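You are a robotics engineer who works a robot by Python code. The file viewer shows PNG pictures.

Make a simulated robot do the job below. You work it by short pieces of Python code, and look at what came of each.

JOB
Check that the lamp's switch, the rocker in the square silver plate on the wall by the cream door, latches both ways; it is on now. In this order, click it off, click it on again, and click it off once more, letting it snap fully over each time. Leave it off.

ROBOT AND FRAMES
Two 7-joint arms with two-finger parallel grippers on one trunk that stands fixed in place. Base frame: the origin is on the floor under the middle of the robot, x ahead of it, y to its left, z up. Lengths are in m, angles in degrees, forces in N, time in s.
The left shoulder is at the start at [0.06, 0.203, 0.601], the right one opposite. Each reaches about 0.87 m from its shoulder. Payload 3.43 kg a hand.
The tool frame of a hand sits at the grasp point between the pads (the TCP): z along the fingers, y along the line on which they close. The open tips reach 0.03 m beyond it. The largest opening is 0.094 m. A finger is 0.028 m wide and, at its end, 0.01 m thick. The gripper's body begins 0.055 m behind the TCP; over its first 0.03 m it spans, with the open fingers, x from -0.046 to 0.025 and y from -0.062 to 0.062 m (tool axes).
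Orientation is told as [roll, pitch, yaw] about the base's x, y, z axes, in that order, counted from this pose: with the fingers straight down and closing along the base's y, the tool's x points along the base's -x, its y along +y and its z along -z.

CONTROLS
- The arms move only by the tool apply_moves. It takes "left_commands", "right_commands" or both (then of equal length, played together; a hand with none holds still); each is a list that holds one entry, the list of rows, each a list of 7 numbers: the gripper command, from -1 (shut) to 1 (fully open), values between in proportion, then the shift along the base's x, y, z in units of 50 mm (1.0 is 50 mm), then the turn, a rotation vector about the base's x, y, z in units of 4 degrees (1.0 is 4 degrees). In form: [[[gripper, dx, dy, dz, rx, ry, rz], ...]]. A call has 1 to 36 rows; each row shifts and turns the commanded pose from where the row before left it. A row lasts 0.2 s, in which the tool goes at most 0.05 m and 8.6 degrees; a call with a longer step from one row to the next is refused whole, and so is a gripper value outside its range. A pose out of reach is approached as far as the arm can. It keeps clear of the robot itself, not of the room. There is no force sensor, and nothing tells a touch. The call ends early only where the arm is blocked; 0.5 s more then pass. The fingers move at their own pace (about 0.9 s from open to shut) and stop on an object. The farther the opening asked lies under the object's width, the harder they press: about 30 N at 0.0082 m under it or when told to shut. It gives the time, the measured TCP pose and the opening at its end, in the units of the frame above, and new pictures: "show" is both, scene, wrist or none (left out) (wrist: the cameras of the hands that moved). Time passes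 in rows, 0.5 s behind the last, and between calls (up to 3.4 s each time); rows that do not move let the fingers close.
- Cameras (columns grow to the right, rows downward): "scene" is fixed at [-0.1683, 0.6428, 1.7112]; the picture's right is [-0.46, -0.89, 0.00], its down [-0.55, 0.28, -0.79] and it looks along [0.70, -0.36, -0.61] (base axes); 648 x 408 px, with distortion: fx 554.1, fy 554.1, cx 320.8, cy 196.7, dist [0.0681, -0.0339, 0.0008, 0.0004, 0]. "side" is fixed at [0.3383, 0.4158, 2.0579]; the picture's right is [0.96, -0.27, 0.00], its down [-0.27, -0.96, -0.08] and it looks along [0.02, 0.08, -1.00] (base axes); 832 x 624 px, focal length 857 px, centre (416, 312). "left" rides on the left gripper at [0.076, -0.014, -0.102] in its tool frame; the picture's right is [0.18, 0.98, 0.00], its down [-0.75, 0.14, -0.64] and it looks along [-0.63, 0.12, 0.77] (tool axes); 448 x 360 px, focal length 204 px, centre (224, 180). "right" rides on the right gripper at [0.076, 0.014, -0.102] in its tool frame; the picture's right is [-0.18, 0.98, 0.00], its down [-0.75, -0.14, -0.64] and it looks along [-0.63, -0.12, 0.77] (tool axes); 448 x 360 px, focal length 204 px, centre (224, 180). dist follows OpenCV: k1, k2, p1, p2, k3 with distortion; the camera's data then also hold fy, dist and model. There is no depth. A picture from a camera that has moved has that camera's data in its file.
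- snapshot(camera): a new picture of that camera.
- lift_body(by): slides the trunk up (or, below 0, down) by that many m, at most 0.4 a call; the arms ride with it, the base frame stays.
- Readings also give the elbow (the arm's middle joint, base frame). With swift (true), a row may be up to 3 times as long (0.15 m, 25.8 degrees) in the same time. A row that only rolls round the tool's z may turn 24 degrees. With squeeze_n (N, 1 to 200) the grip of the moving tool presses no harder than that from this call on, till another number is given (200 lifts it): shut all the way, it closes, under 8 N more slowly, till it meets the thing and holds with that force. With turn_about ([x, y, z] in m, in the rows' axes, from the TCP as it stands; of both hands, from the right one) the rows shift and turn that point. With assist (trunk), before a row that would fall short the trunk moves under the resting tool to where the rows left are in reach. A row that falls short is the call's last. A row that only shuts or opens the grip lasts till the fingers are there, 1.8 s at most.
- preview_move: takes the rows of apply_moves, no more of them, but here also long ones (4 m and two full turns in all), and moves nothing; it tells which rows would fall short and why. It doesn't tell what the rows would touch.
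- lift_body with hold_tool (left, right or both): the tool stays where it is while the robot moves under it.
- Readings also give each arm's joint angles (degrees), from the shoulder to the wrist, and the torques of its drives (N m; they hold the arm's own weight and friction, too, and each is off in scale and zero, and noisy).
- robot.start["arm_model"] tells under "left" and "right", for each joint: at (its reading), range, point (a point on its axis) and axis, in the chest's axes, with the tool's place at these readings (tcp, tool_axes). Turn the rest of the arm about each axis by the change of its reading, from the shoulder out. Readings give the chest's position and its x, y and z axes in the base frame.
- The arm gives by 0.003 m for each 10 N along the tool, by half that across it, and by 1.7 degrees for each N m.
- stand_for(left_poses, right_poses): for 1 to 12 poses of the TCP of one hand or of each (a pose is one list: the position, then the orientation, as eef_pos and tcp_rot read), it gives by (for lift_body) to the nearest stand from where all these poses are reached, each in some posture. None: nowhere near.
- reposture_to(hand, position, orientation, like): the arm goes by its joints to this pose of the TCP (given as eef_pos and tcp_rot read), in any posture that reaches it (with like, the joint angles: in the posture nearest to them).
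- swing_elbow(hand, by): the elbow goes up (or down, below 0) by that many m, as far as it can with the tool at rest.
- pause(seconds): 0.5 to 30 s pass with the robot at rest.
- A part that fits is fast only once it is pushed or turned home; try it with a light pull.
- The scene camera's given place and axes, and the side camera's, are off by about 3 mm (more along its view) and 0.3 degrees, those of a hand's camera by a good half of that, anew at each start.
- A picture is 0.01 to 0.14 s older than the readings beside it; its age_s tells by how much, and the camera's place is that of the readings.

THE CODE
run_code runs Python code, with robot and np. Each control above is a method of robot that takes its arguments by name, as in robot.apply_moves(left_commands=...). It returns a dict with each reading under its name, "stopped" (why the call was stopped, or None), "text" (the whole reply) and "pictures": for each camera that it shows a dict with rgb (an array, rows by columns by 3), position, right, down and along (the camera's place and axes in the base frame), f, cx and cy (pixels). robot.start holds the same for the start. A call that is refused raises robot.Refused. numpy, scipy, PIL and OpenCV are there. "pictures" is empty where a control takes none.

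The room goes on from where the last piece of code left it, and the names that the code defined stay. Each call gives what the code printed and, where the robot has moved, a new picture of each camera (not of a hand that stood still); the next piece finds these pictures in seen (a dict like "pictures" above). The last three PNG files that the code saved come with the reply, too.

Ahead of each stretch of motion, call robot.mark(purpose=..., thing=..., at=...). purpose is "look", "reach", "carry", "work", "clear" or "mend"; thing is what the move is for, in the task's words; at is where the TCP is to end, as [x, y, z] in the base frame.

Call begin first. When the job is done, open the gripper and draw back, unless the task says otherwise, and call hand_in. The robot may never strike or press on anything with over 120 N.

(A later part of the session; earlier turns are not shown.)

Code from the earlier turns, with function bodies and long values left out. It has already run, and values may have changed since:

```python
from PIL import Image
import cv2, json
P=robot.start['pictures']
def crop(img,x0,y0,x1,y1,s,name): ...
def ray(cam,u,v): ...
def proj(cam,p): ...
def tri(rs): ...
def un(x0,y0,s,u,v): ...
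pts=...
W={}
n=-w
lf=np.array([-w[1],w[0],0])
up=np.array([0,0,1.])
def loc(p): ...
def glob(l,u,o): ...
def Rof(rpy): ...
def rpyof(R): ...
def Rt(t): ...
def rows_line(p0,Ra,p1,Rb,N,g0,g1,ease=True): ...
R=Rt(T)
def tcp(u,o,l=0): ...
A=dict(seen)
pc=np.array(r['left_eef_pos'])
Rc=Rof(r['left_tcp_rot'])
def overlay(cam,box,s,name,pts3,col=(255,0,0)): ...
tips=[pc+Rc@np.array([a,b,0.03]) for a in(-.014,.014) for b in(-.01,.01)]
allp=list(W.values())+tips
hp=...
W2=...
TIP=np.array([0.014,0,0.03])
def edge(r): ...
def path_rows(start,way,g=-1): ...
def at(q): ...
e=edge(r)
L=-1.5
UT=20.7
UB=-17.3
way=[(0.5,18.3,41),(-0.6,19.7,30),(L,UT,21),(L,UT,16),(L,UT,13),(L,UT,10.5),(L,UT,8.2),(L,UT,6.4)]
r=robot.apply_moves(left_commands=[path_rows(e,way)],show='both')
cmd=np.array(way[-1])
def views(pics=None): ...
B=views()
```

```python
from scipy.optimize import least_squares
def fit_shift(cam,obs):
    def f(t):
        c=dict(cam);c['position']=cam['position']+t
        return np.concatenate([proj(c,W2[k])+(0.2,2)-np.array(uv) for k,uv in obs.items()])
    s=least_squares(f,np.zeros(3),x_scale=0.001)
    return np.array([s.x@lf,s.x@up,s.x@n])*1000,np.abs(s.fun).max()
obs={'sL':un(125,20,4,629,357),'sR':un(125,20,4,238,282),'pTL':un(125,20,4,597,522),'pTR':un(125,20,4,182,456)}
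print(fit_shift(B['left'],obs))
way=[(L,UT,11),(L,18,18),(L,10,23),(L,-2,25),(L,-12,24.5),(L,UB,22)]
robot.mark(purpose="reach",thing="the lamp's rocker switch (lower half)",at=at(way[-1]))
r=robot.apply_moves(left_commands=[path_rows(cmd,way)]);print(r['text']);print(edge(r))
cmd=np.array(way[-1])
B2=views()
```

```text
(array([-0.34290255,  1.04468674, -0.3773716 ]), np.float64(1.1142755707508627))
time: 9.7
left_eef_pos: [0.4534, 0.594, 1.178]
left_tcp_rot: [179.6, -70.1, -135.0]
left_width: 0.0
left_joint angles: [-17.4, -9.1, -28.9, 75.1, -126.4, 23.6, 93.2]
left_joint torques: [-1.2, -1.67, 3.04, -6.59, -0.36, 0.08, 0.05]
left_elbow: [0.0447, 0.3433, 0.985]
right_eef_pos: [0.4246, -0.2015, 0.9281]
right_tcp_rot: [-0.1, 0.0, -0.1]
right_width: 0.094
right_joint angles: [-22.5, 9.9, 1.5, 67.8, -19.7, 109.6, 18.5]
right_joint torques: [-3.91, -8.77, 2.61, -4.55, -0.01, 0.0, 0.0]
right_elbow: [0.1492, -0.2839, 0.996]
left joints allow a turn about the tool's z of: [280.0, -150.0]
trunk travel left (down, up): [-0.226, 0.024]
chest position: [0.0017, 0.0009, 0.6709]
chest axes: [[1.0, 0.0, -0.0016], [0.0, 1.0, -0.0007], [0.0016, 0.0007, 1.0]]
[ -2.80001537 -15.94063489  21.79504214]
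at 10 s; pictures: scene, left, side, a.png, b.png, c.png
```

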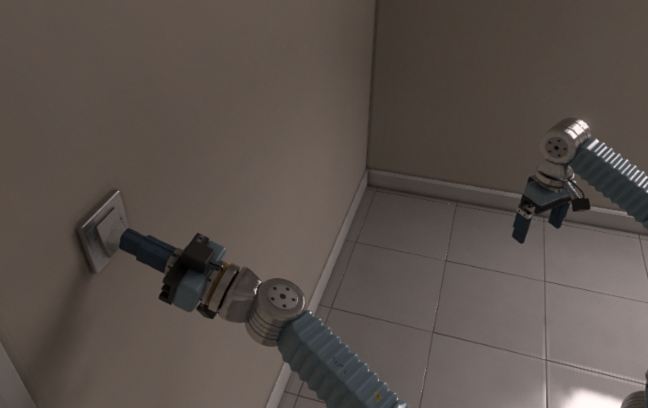

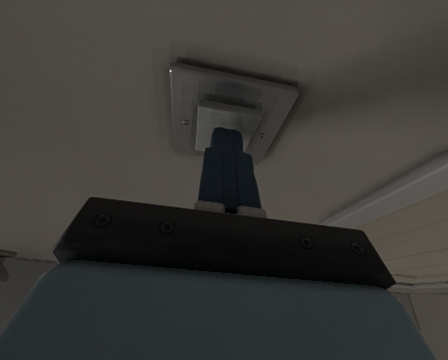

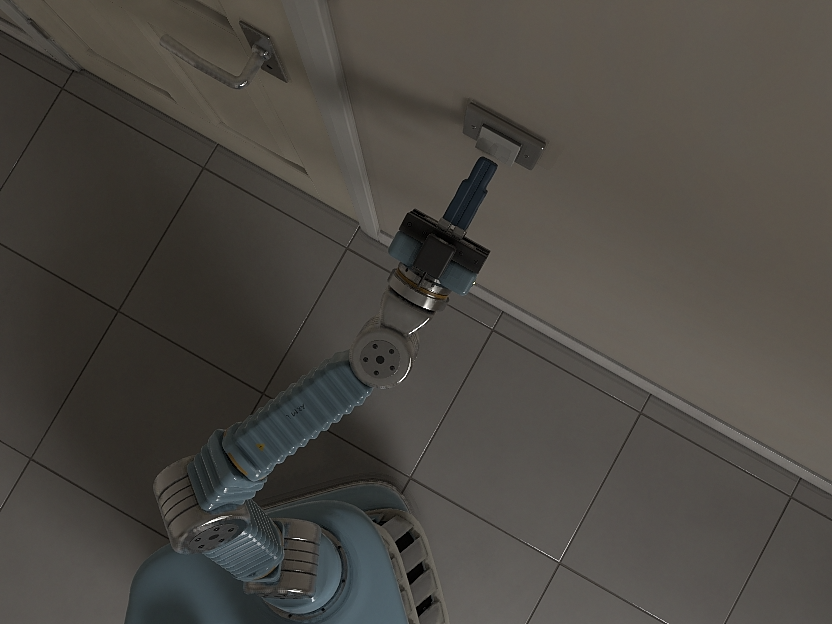

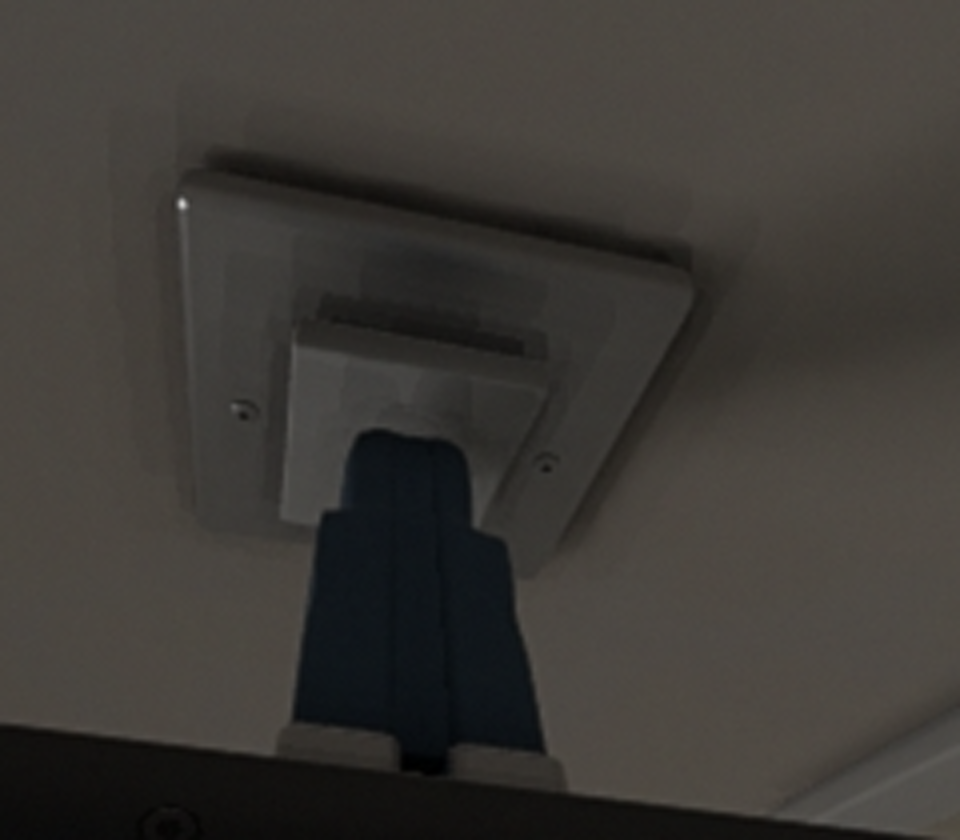

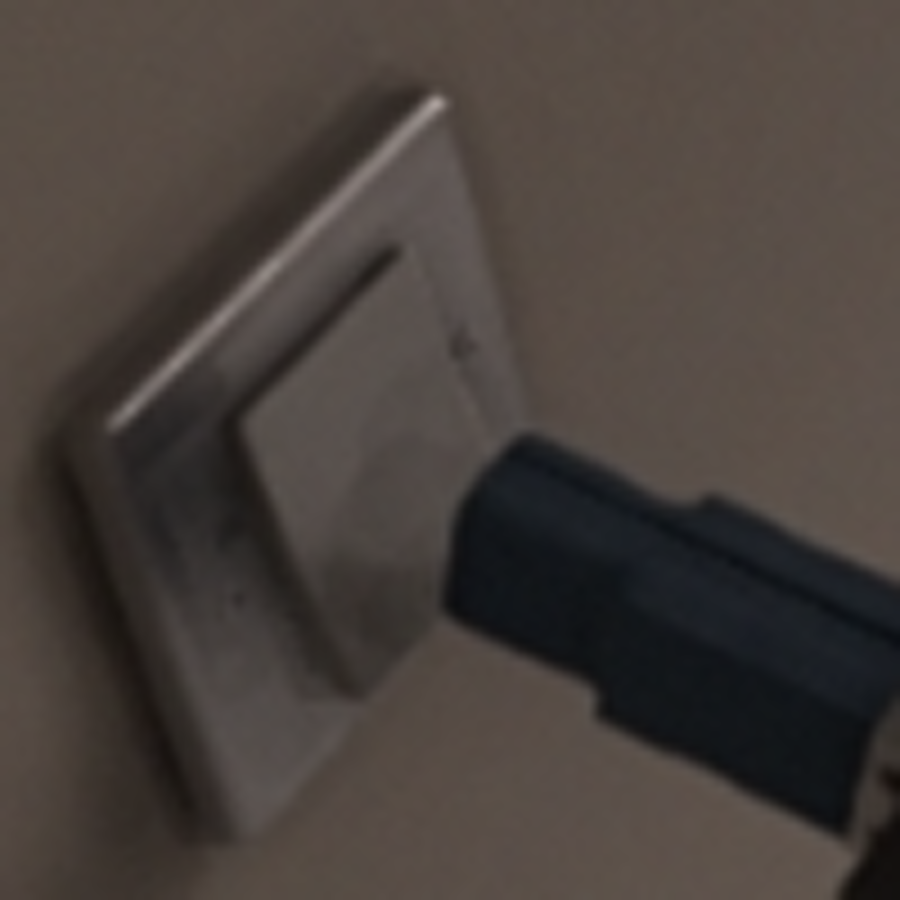

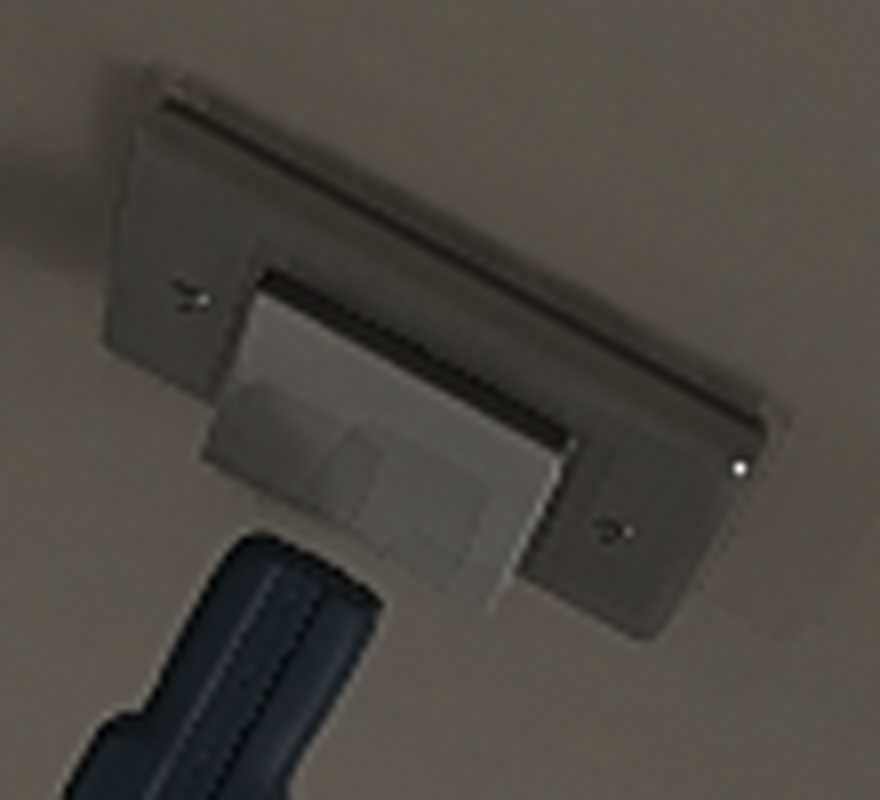

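```python
way=[(L,UB,17),(L,UB,13.5),(L,UB,11),(L,UB,8.8),(L,UB,7.2)]
robot.mark(purpose="work",thing="the lamp's rocker switch (click it on)",at=at(way[-1]))
r=robot.apply_moves(left_commands=[path_rows(cmd,way)]);print(r['text']);print(edge(r))
cmd=np.array(way[-1])
B3=views()
```

```text
time: 11.1
left_eef_pos: [0.4607, 0.6021, 1.1776]
left_tcp_rot: [179.7, -70.2, -135.0]
left_width: 0.0
left_joint angles: [-16.7, -6.7, -31.0, 72.6, -126.1, 21.4, 95.2]
left_joint torques: [-1.29, -1.29, 2.14, -6.51, -0.3, 0.18, 0.02]
left_elbow: [0.0558, 0.3408, 0.9863]
right_eef_pos: [0.4248, -0.2032, 0.9261]
right_tcp_rot: [-0.1, 0.0, -0.1]
right_width: 0.094
right_joint angles: [-22.4, 9.9, 1.5, 67.8, -19.7, 109.6, 18.4]
right_joint torques: [-3.36, -8.2, 2.7, -4.45, 0.0, -0.01, -0.07]
right_elbow: [0.1492, -0.2839, 0.996]
left joints allow a turn about the tool's z of: [270.0, -80.0]
trunk travel left (down, up): [-0.226, 0.024]
chest position: [-0.0003, -0.0005, 0.6699]
chest axes: [[1.0, 0.0, -0.0009], [0.0, 1.0, 0.0], [0.0009, 0.0, 1.0]]
[ -2.12498846 -16.39807124  10.91388603]
at 11 s; pictures: scene, left, side, a.png, b.png, c.png
```

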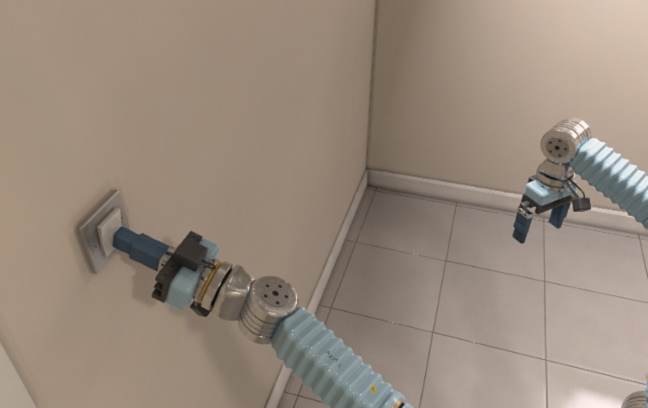

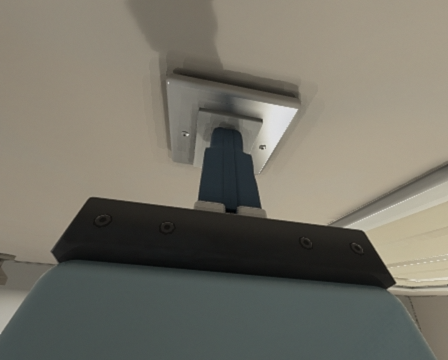

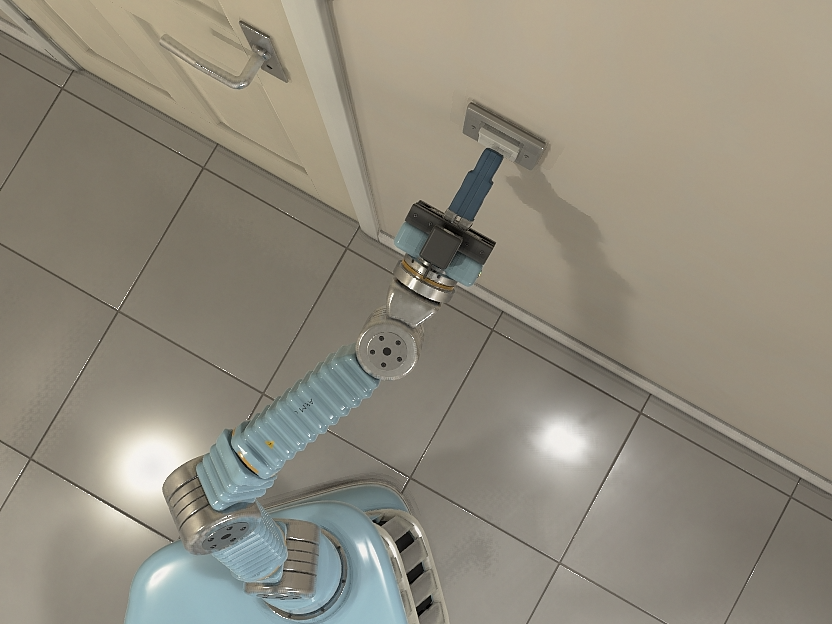

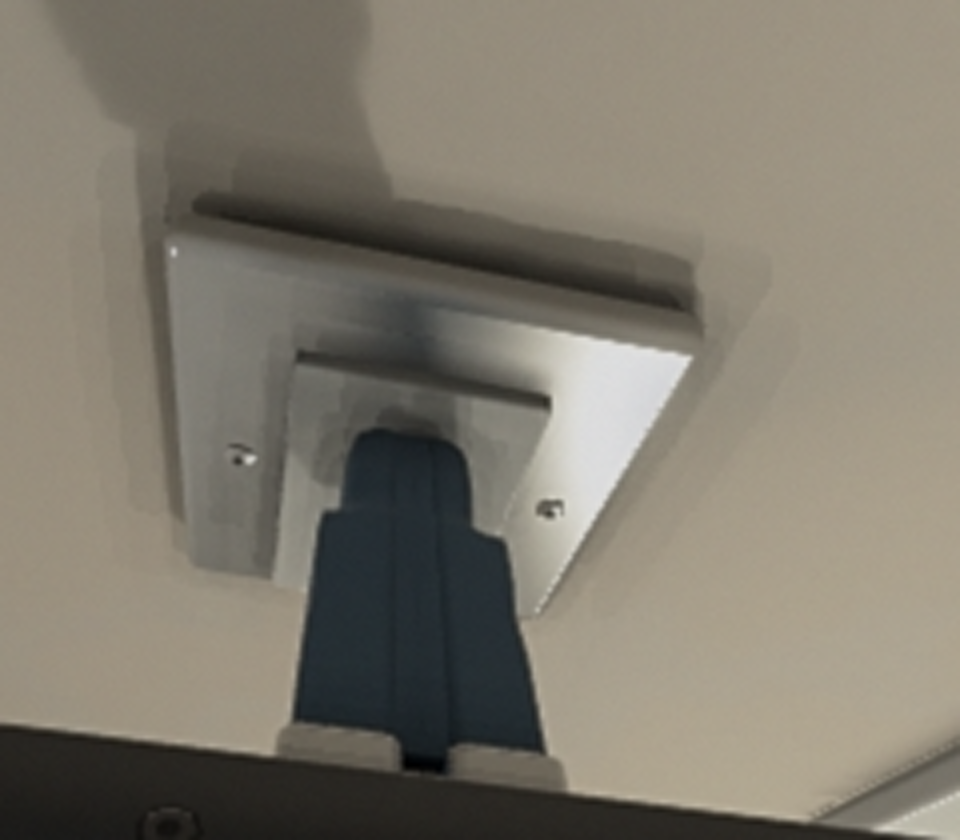

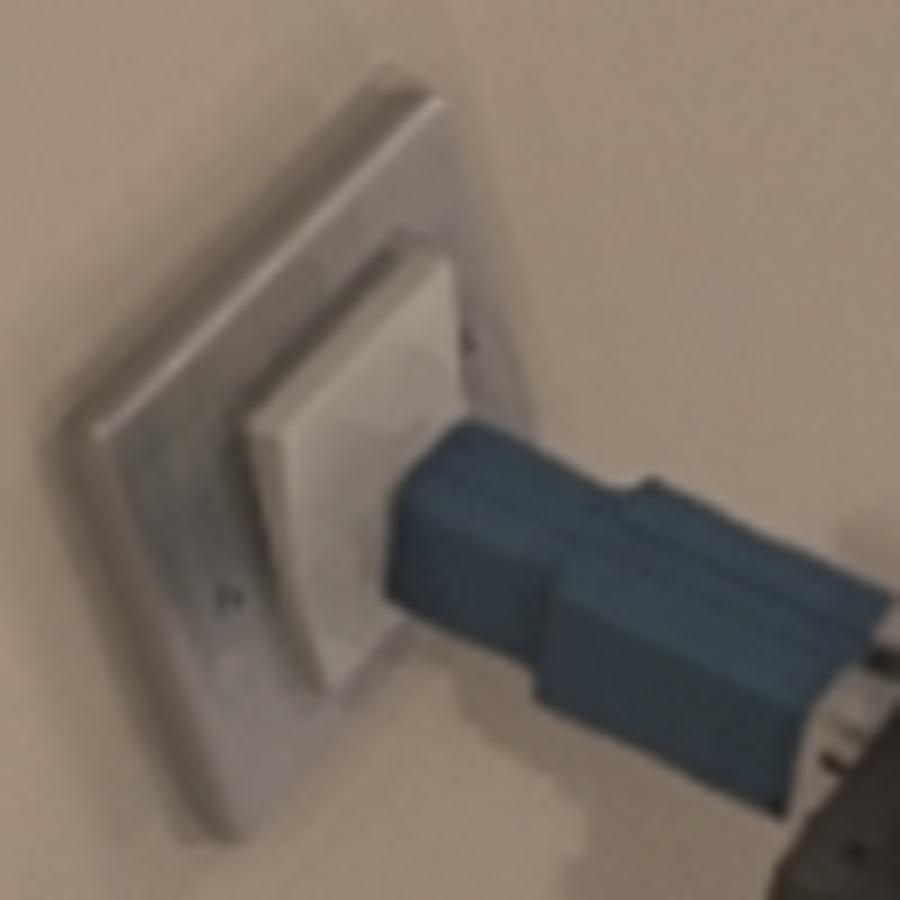

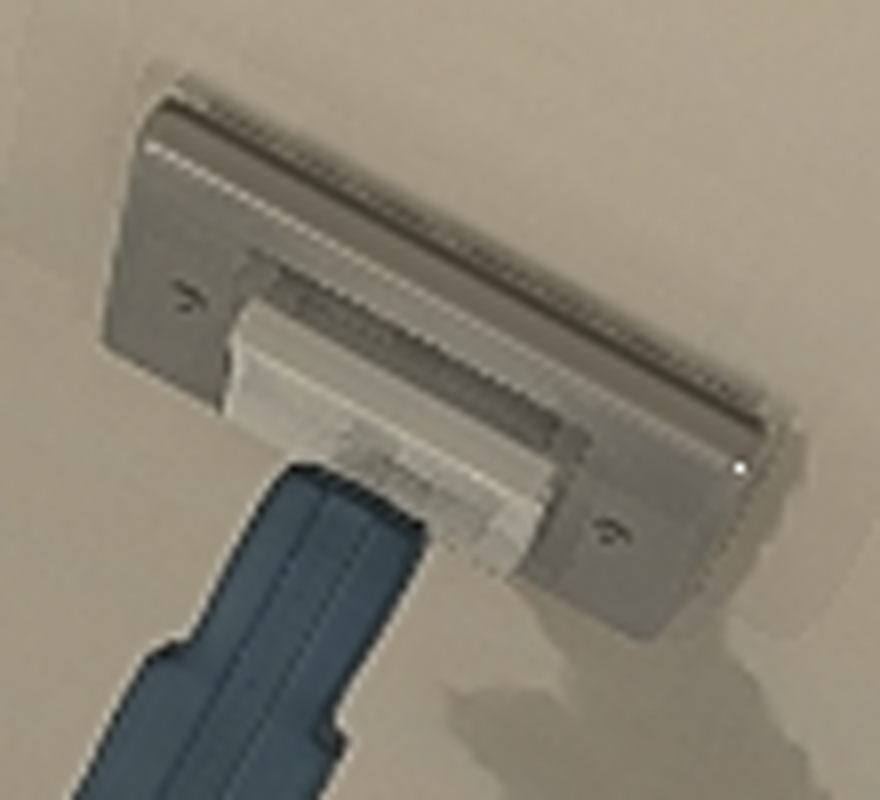

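```python
way=[(L,UB,12),(L,-14.5,19),(L,-6.5,23.5),(L,5.5,25),(L,15.5,24.5),(L,UT,22)]
robot.mark(purpose="reach",thing="the lamp's rocker switch (upper half)",at=at(way[-1]))
r=robot.apply_moves(left_commands=[path_rows(cmd,way)]);print(r['text']);print(edge(r))
cmd=np.array(way[-1])
B4=views()
```

```text
time: 12.6
left_eef_pos: [0.4533, 0.5937, 1.2138]
left_tcp_rot: [179.4, -70.2, -134.8]
left_width: 0.0
left_joint angles: [-15.7, -5.2, -27.6, 64.5, -107.4, 20.5, 75.0]
left_joint torques: [-2.27, -3.59, 2.61, -5.88, -0.4, -0.08, 0.11]
left_elbow: [0.0676, 0.3382, 0.9893]
right_eef_pos: [0.4236, -0.2031, 0.9267]
right_tcp_rot: [-0.1, 0.0, -0.1]
right_width: 0.094
right_joint angles: [-22.4, 9.8, 1.5, 67.9, -19.7, 109.6, 18.4]
right_joint torques: [-3.63, -8.56, 2.51, -4.96, 0.03, 0.1, 0.0]
right_elbow: [0.1492, -0.2839, 0.996]
left joints allow a turn about the tool's z of: [250.0, -100.0]
trunk travel left (down, up): [-0.226, 0.024]
chest position: [0.0004, 0.0015, 0.6692]
chest axes: [[1.0, 0.0001, -0.0017], [-0.0001, 1.0, -0.0007], [0.0017, 0.0007, 1.0]]
[-2.93257972 19.80151087 22.08236275]
at 13 s; pictures: scene, left, side, a.png, b.png, c.png
```

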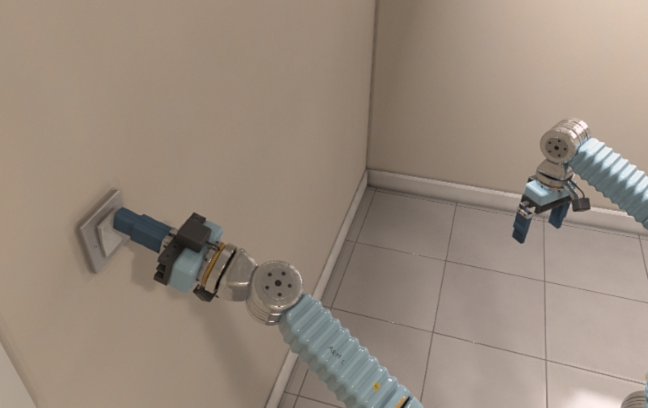

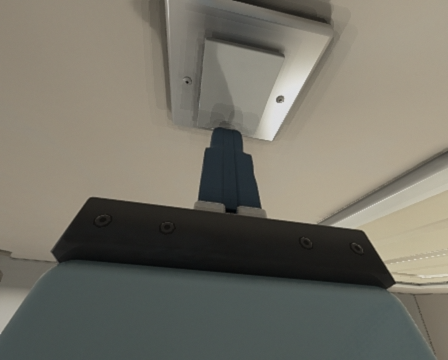

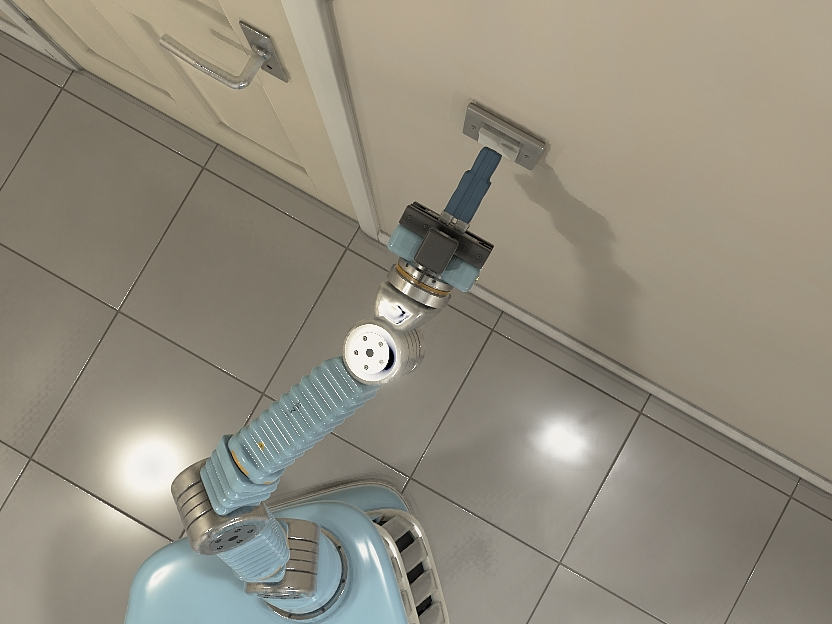

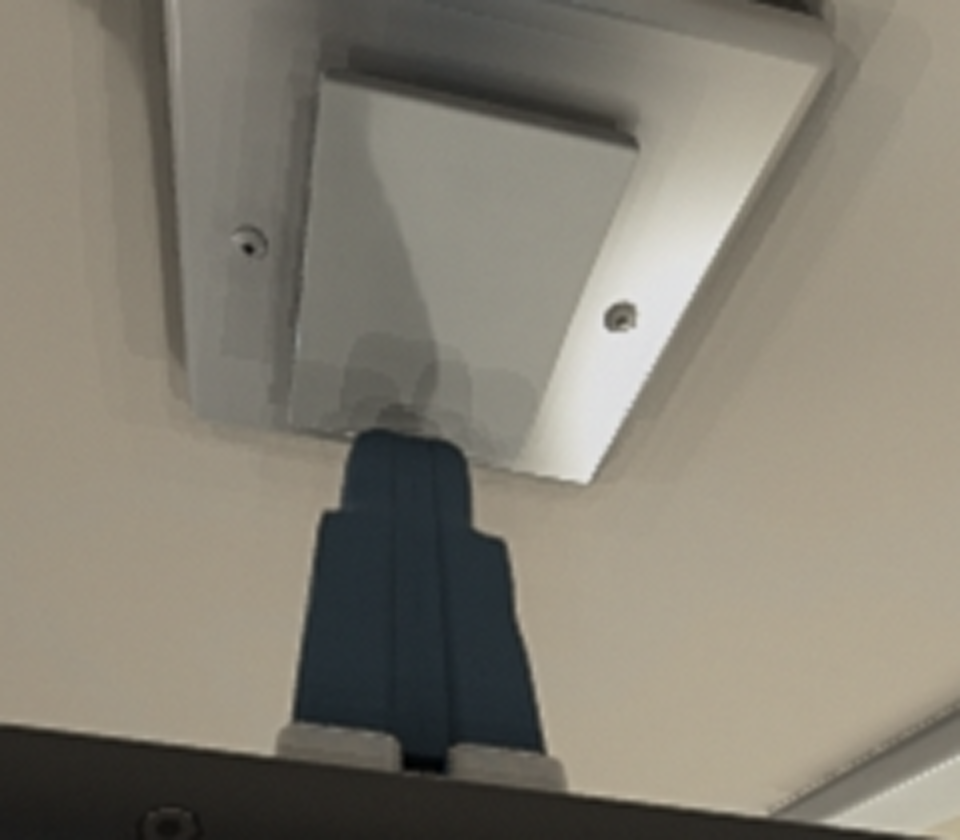

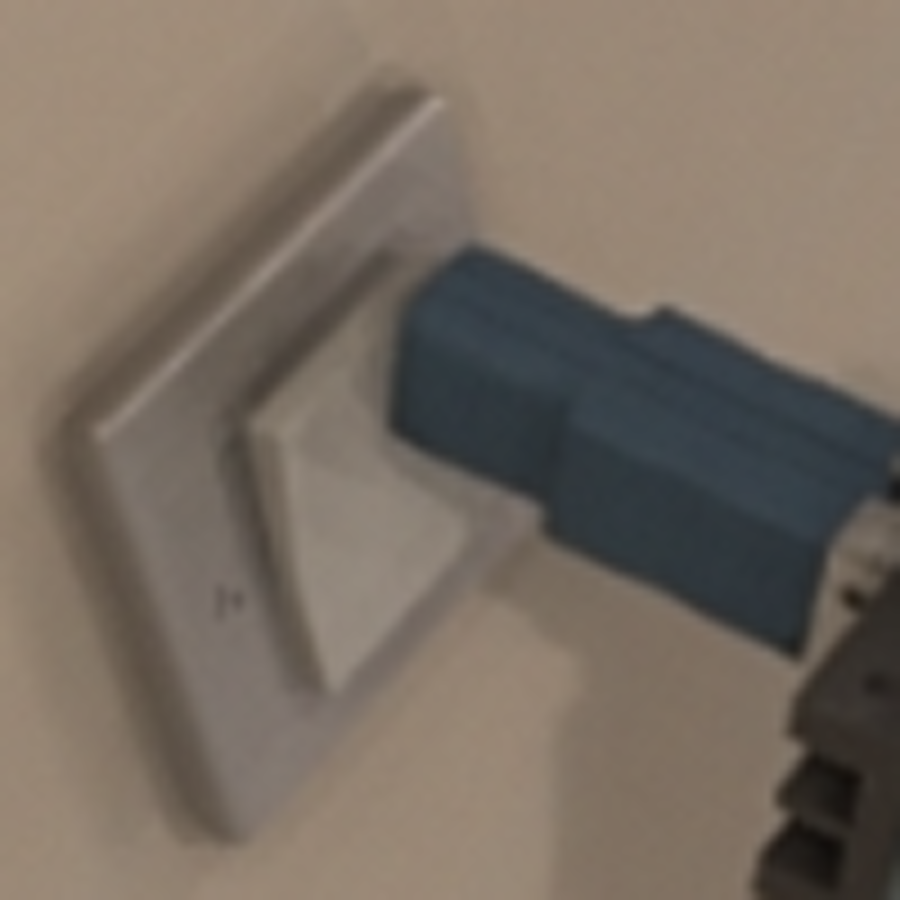

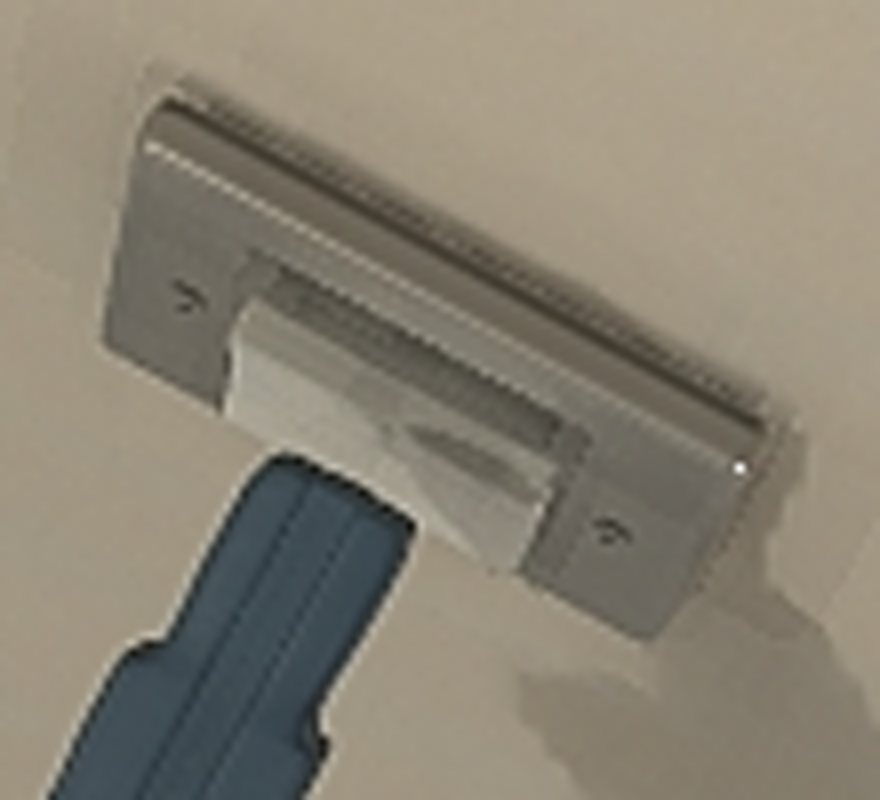

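```python
way=[(L,UT,17),(L,UT,13.5),(L,UT,11),(L,UT,8.6),(L,UT,6.8)]
robot.mark(purpose="work",thing="the lamp's rocker switch (click it off again)",at=at(way[-1]))
r=robot.apply_moves(left_commands=[path_rows(cmd,way)]);print(r['text']);print(edge(r))
cmd=np.array(way[-1])
B5=views()
```

```text
time: 13.8
left_eef_pos: [0.4613, 0.6029, 1.2155]
left_tcp_rot: [179.7, -70.1, -135.0]
left_width: 0.0
left_joint angles: [-14.2, -2.5, -29.7, 61.3, -104.1, 17.9, 74.5]
left_joint torques: [-1.07, -1.16, 1.05, -5.57, -0.17, -0.06, 0.06]
left_elbow: [0.0812, 0.3308, 0.9897]
right_eef_pos: [0.4245, -0.2034, 0.9276]
right_tcp_rot: [-0.1, 0.0, -0.1]
right_width: 0.094
right_joint angles: [-22.4, 9.9, 1.5, 67.8, -19.7, 109.6, 18.4]
right_joint torques: [-3.31, -7.84, 2.59, -4.89, -0.01, 0.02, -0.04]
right_elbow: [0.1492, -0.2839, 0.996]
left joints allow a turn about the tool's z of: [240.0, -90.0]
trunk travel left (down, up): [-0.226, 0.024]
chest position: [0.0009, -0.0012, 0.6689]
chest axes: [[1.0, 0.0, -0.0006], [0.0, 1.0, 0.0004], [0.0006, -0.0004, 1.0]]
[-1.97835846 21.55947397  9.91948685]
at 14 s; pictures: scene, left, side, a.png, b.png, c.png
```

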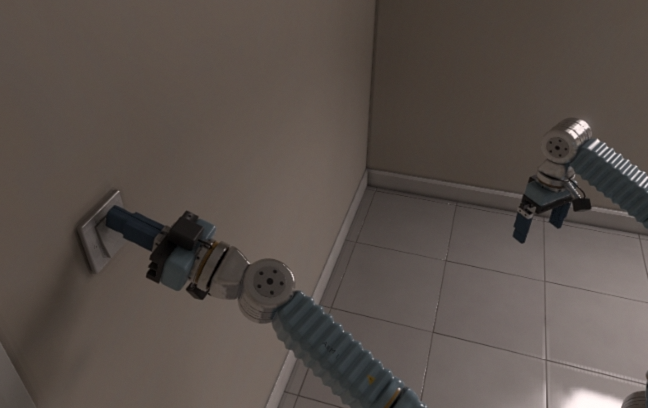

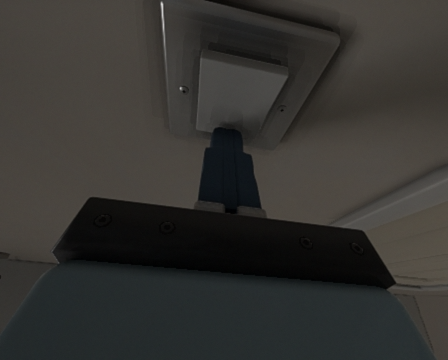

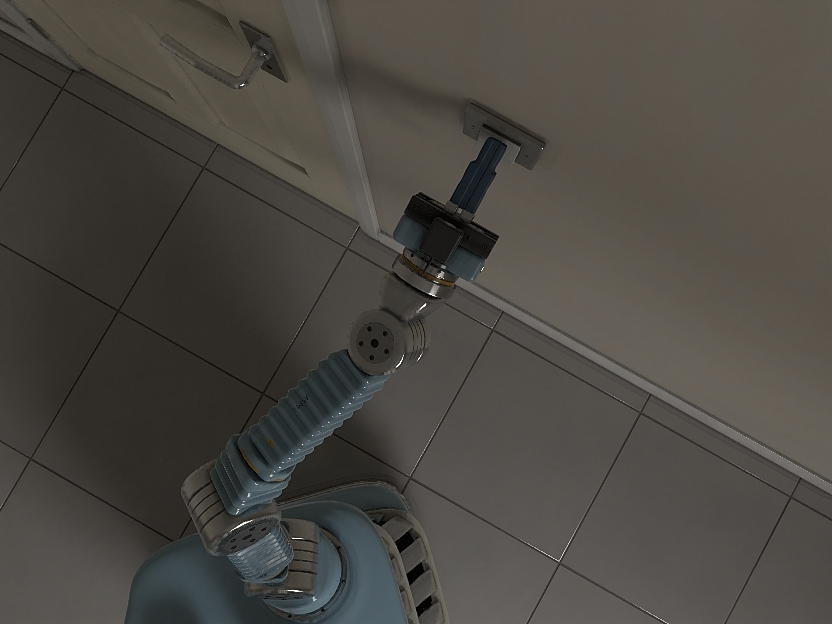

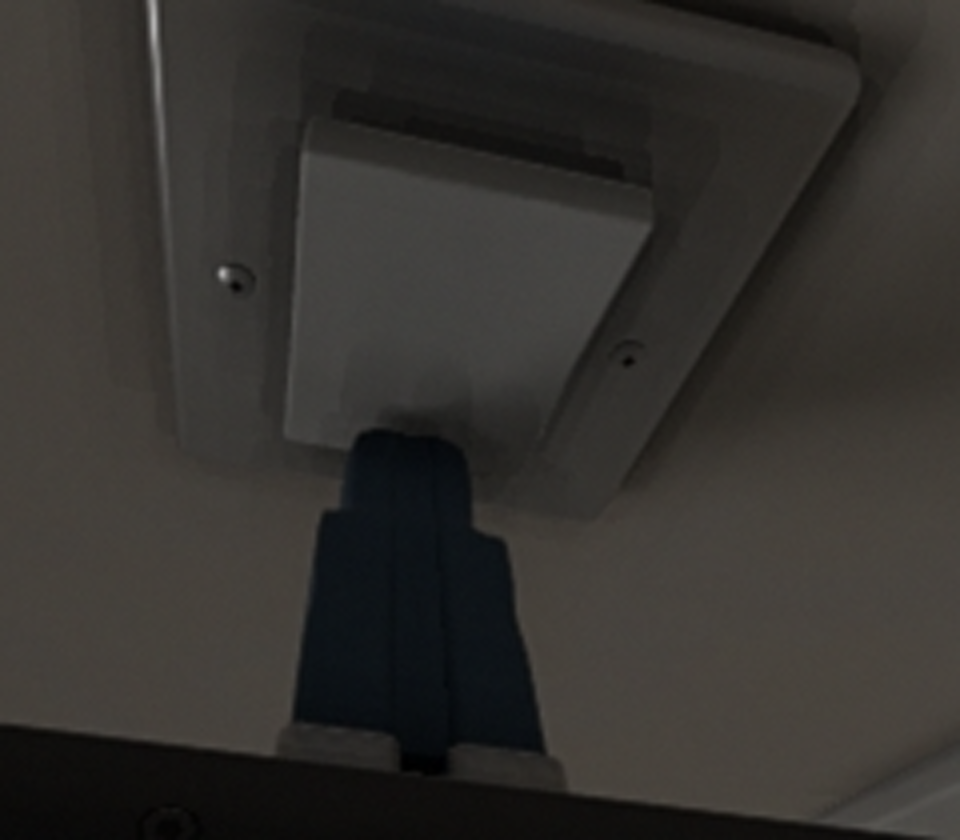

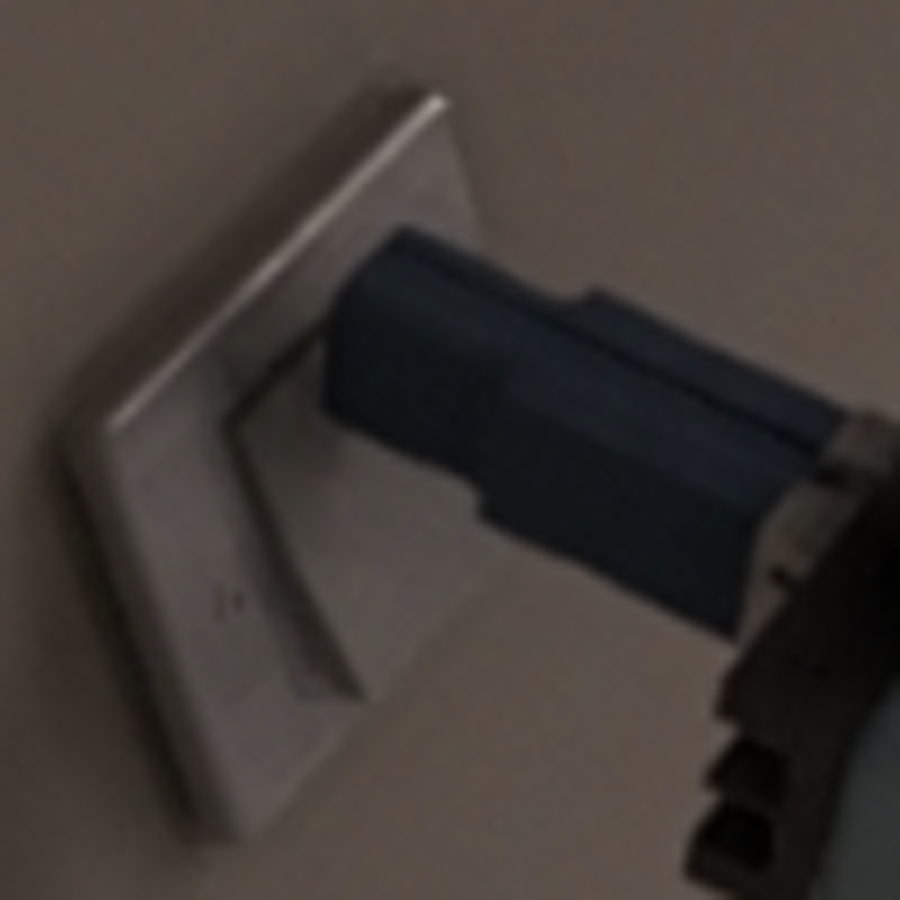

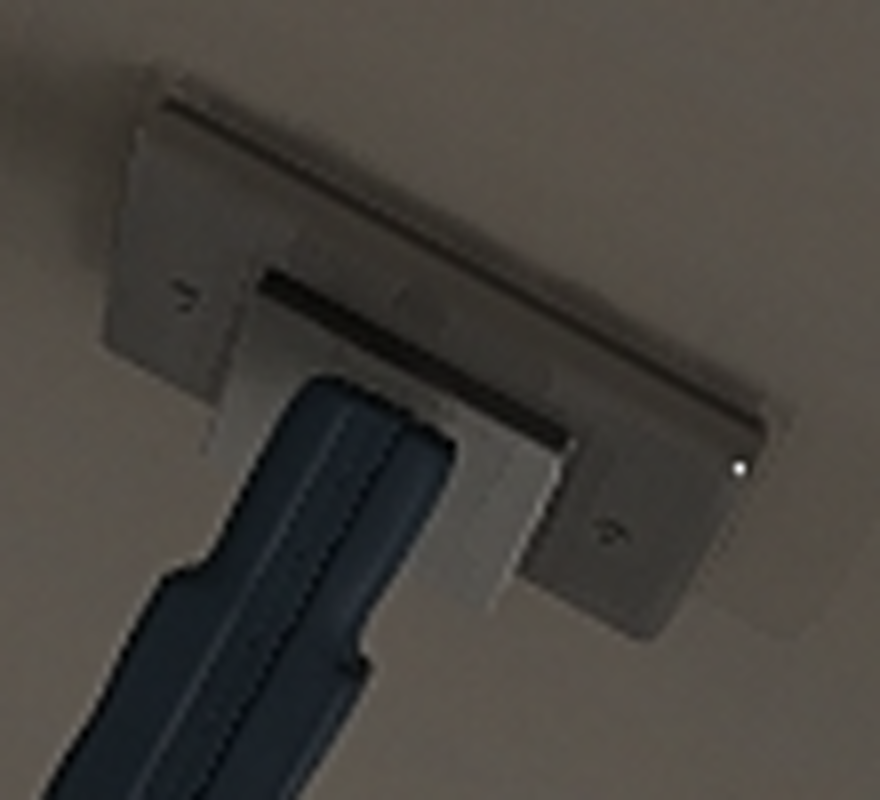

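```python
way=[(L,UT,17),(L,17,38),(L,9,68),(L,-2,102),(L,-12,132),(L,-19,152),(L,-22,160)]
rows=path_rows(cmd,way)
for row,g in zip(rows,(-1,-1,0,1,1,1,1)): row[0]=g
robot.mark(purpose="clear",thing="the lamp's rocker switch",at=at(way[-1]))
pv=robot.preview_move(left_commands=[rows]);print(pv['text'])
if 'every row' in pv['text']:
    r=robot.apply_moves(left_commands=[rows]);print(r['text']);print(edge(r))
    B6=views()
```

```text
every row is in reach
time: 15.5
left_eef_pos: [0.3566, 0.4974, 1.172]
left_tcp_rot: [-180.0, -70.0, -135.3]
left_width: 0.094
left_joint angles: [-20.3, -28.8, -8.8, 98.5, -122.1, 44.6, 78.0]
left_joint torques: [0.19, 1.98, 3.69, -5.93, -0.72, -0.08, 0.02]
left_elbow: [-0.0621, 0.3607, 0.9511]
right_eef_pos: [0.4253, -0.2031, 0.9257]
right_tcp_rot: [-0.1, 0.0, -0.1]
right_width: 0.094
right_joint angles: [-22.4, 9.9, 1.5, 67.8, -19.7, 109.6, 18.4]
right_joint torques: [-3.61, -8.56, 2.58, -4.4, -0.02, -0.02, 0.0]
right_elbow: [0.148, -0.2821, 0.9941]
left joints allow a turn about the tool's z of: [330.0, -150.0]
trunk travel left (down, up): [-0.226, 0.024]
chest position: [0.0005, 0.0009, 0.6703]
chest axes: [[1.0, 0.0, -0.0012], [0.0, 1.0, -0.0005], [0.0012, 0.0005, 1.0]]
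[ -3.33784923 -21.88283117 158.54321358]
at 16 s; pictures: scene, left, side, a.png, b.png, c.png
```

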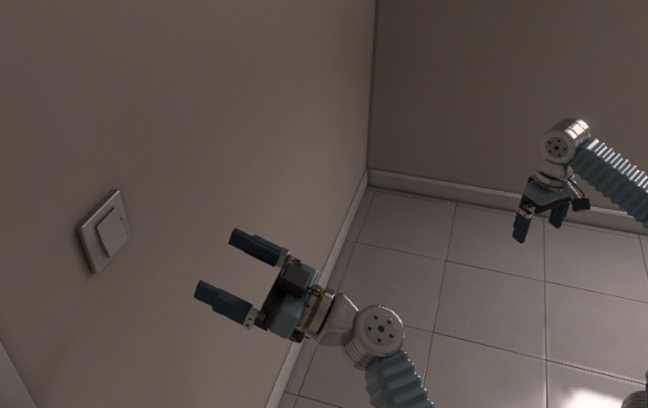

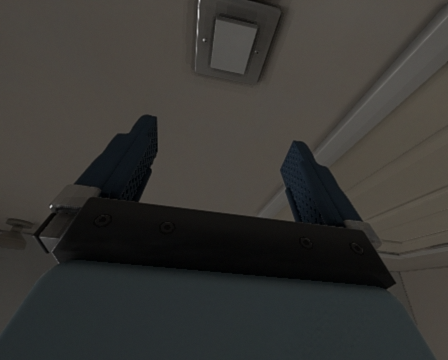

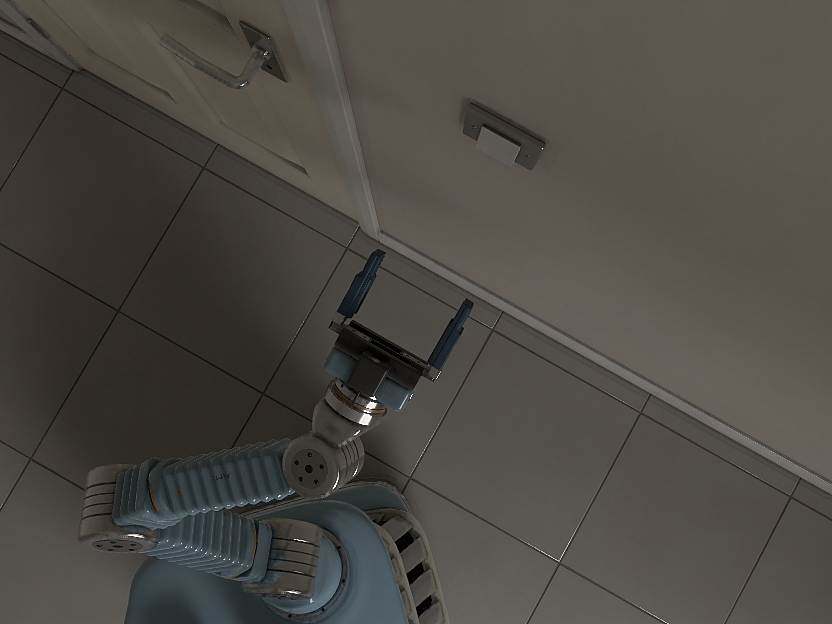

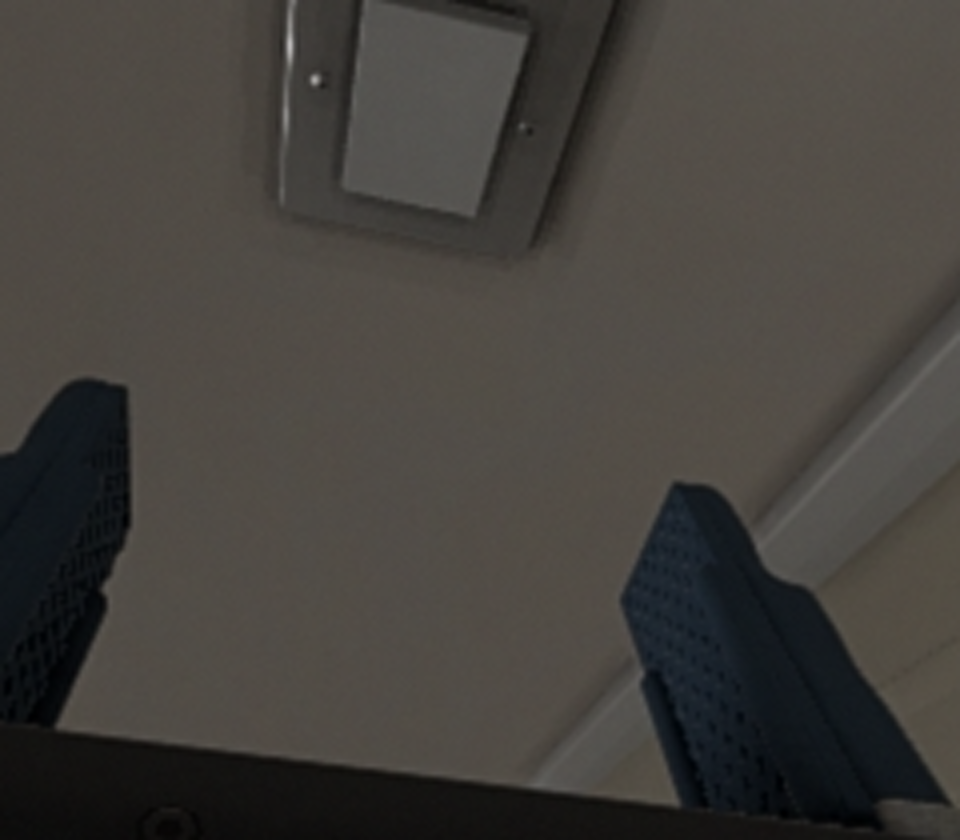

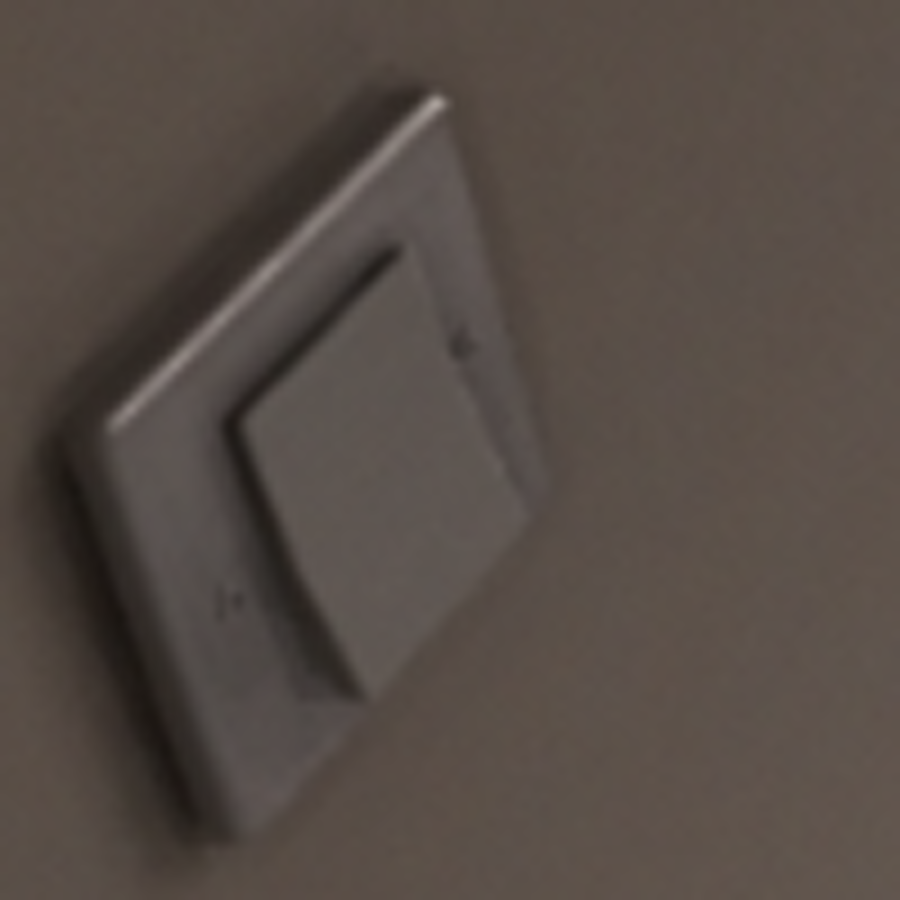

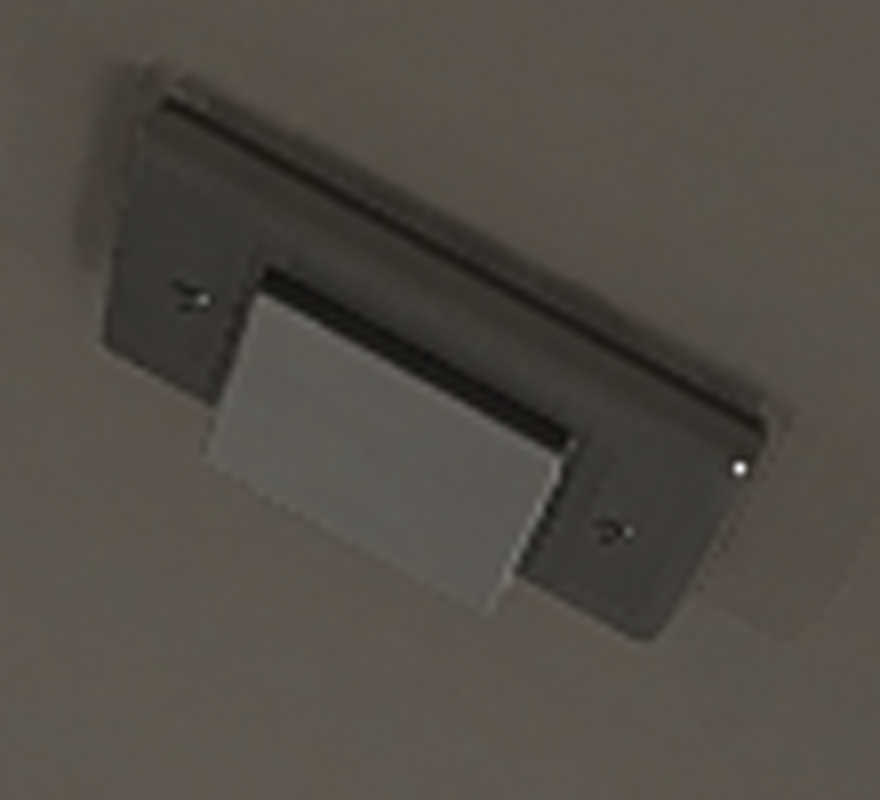

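Request:
hand_in()

```text
Handed in.
```

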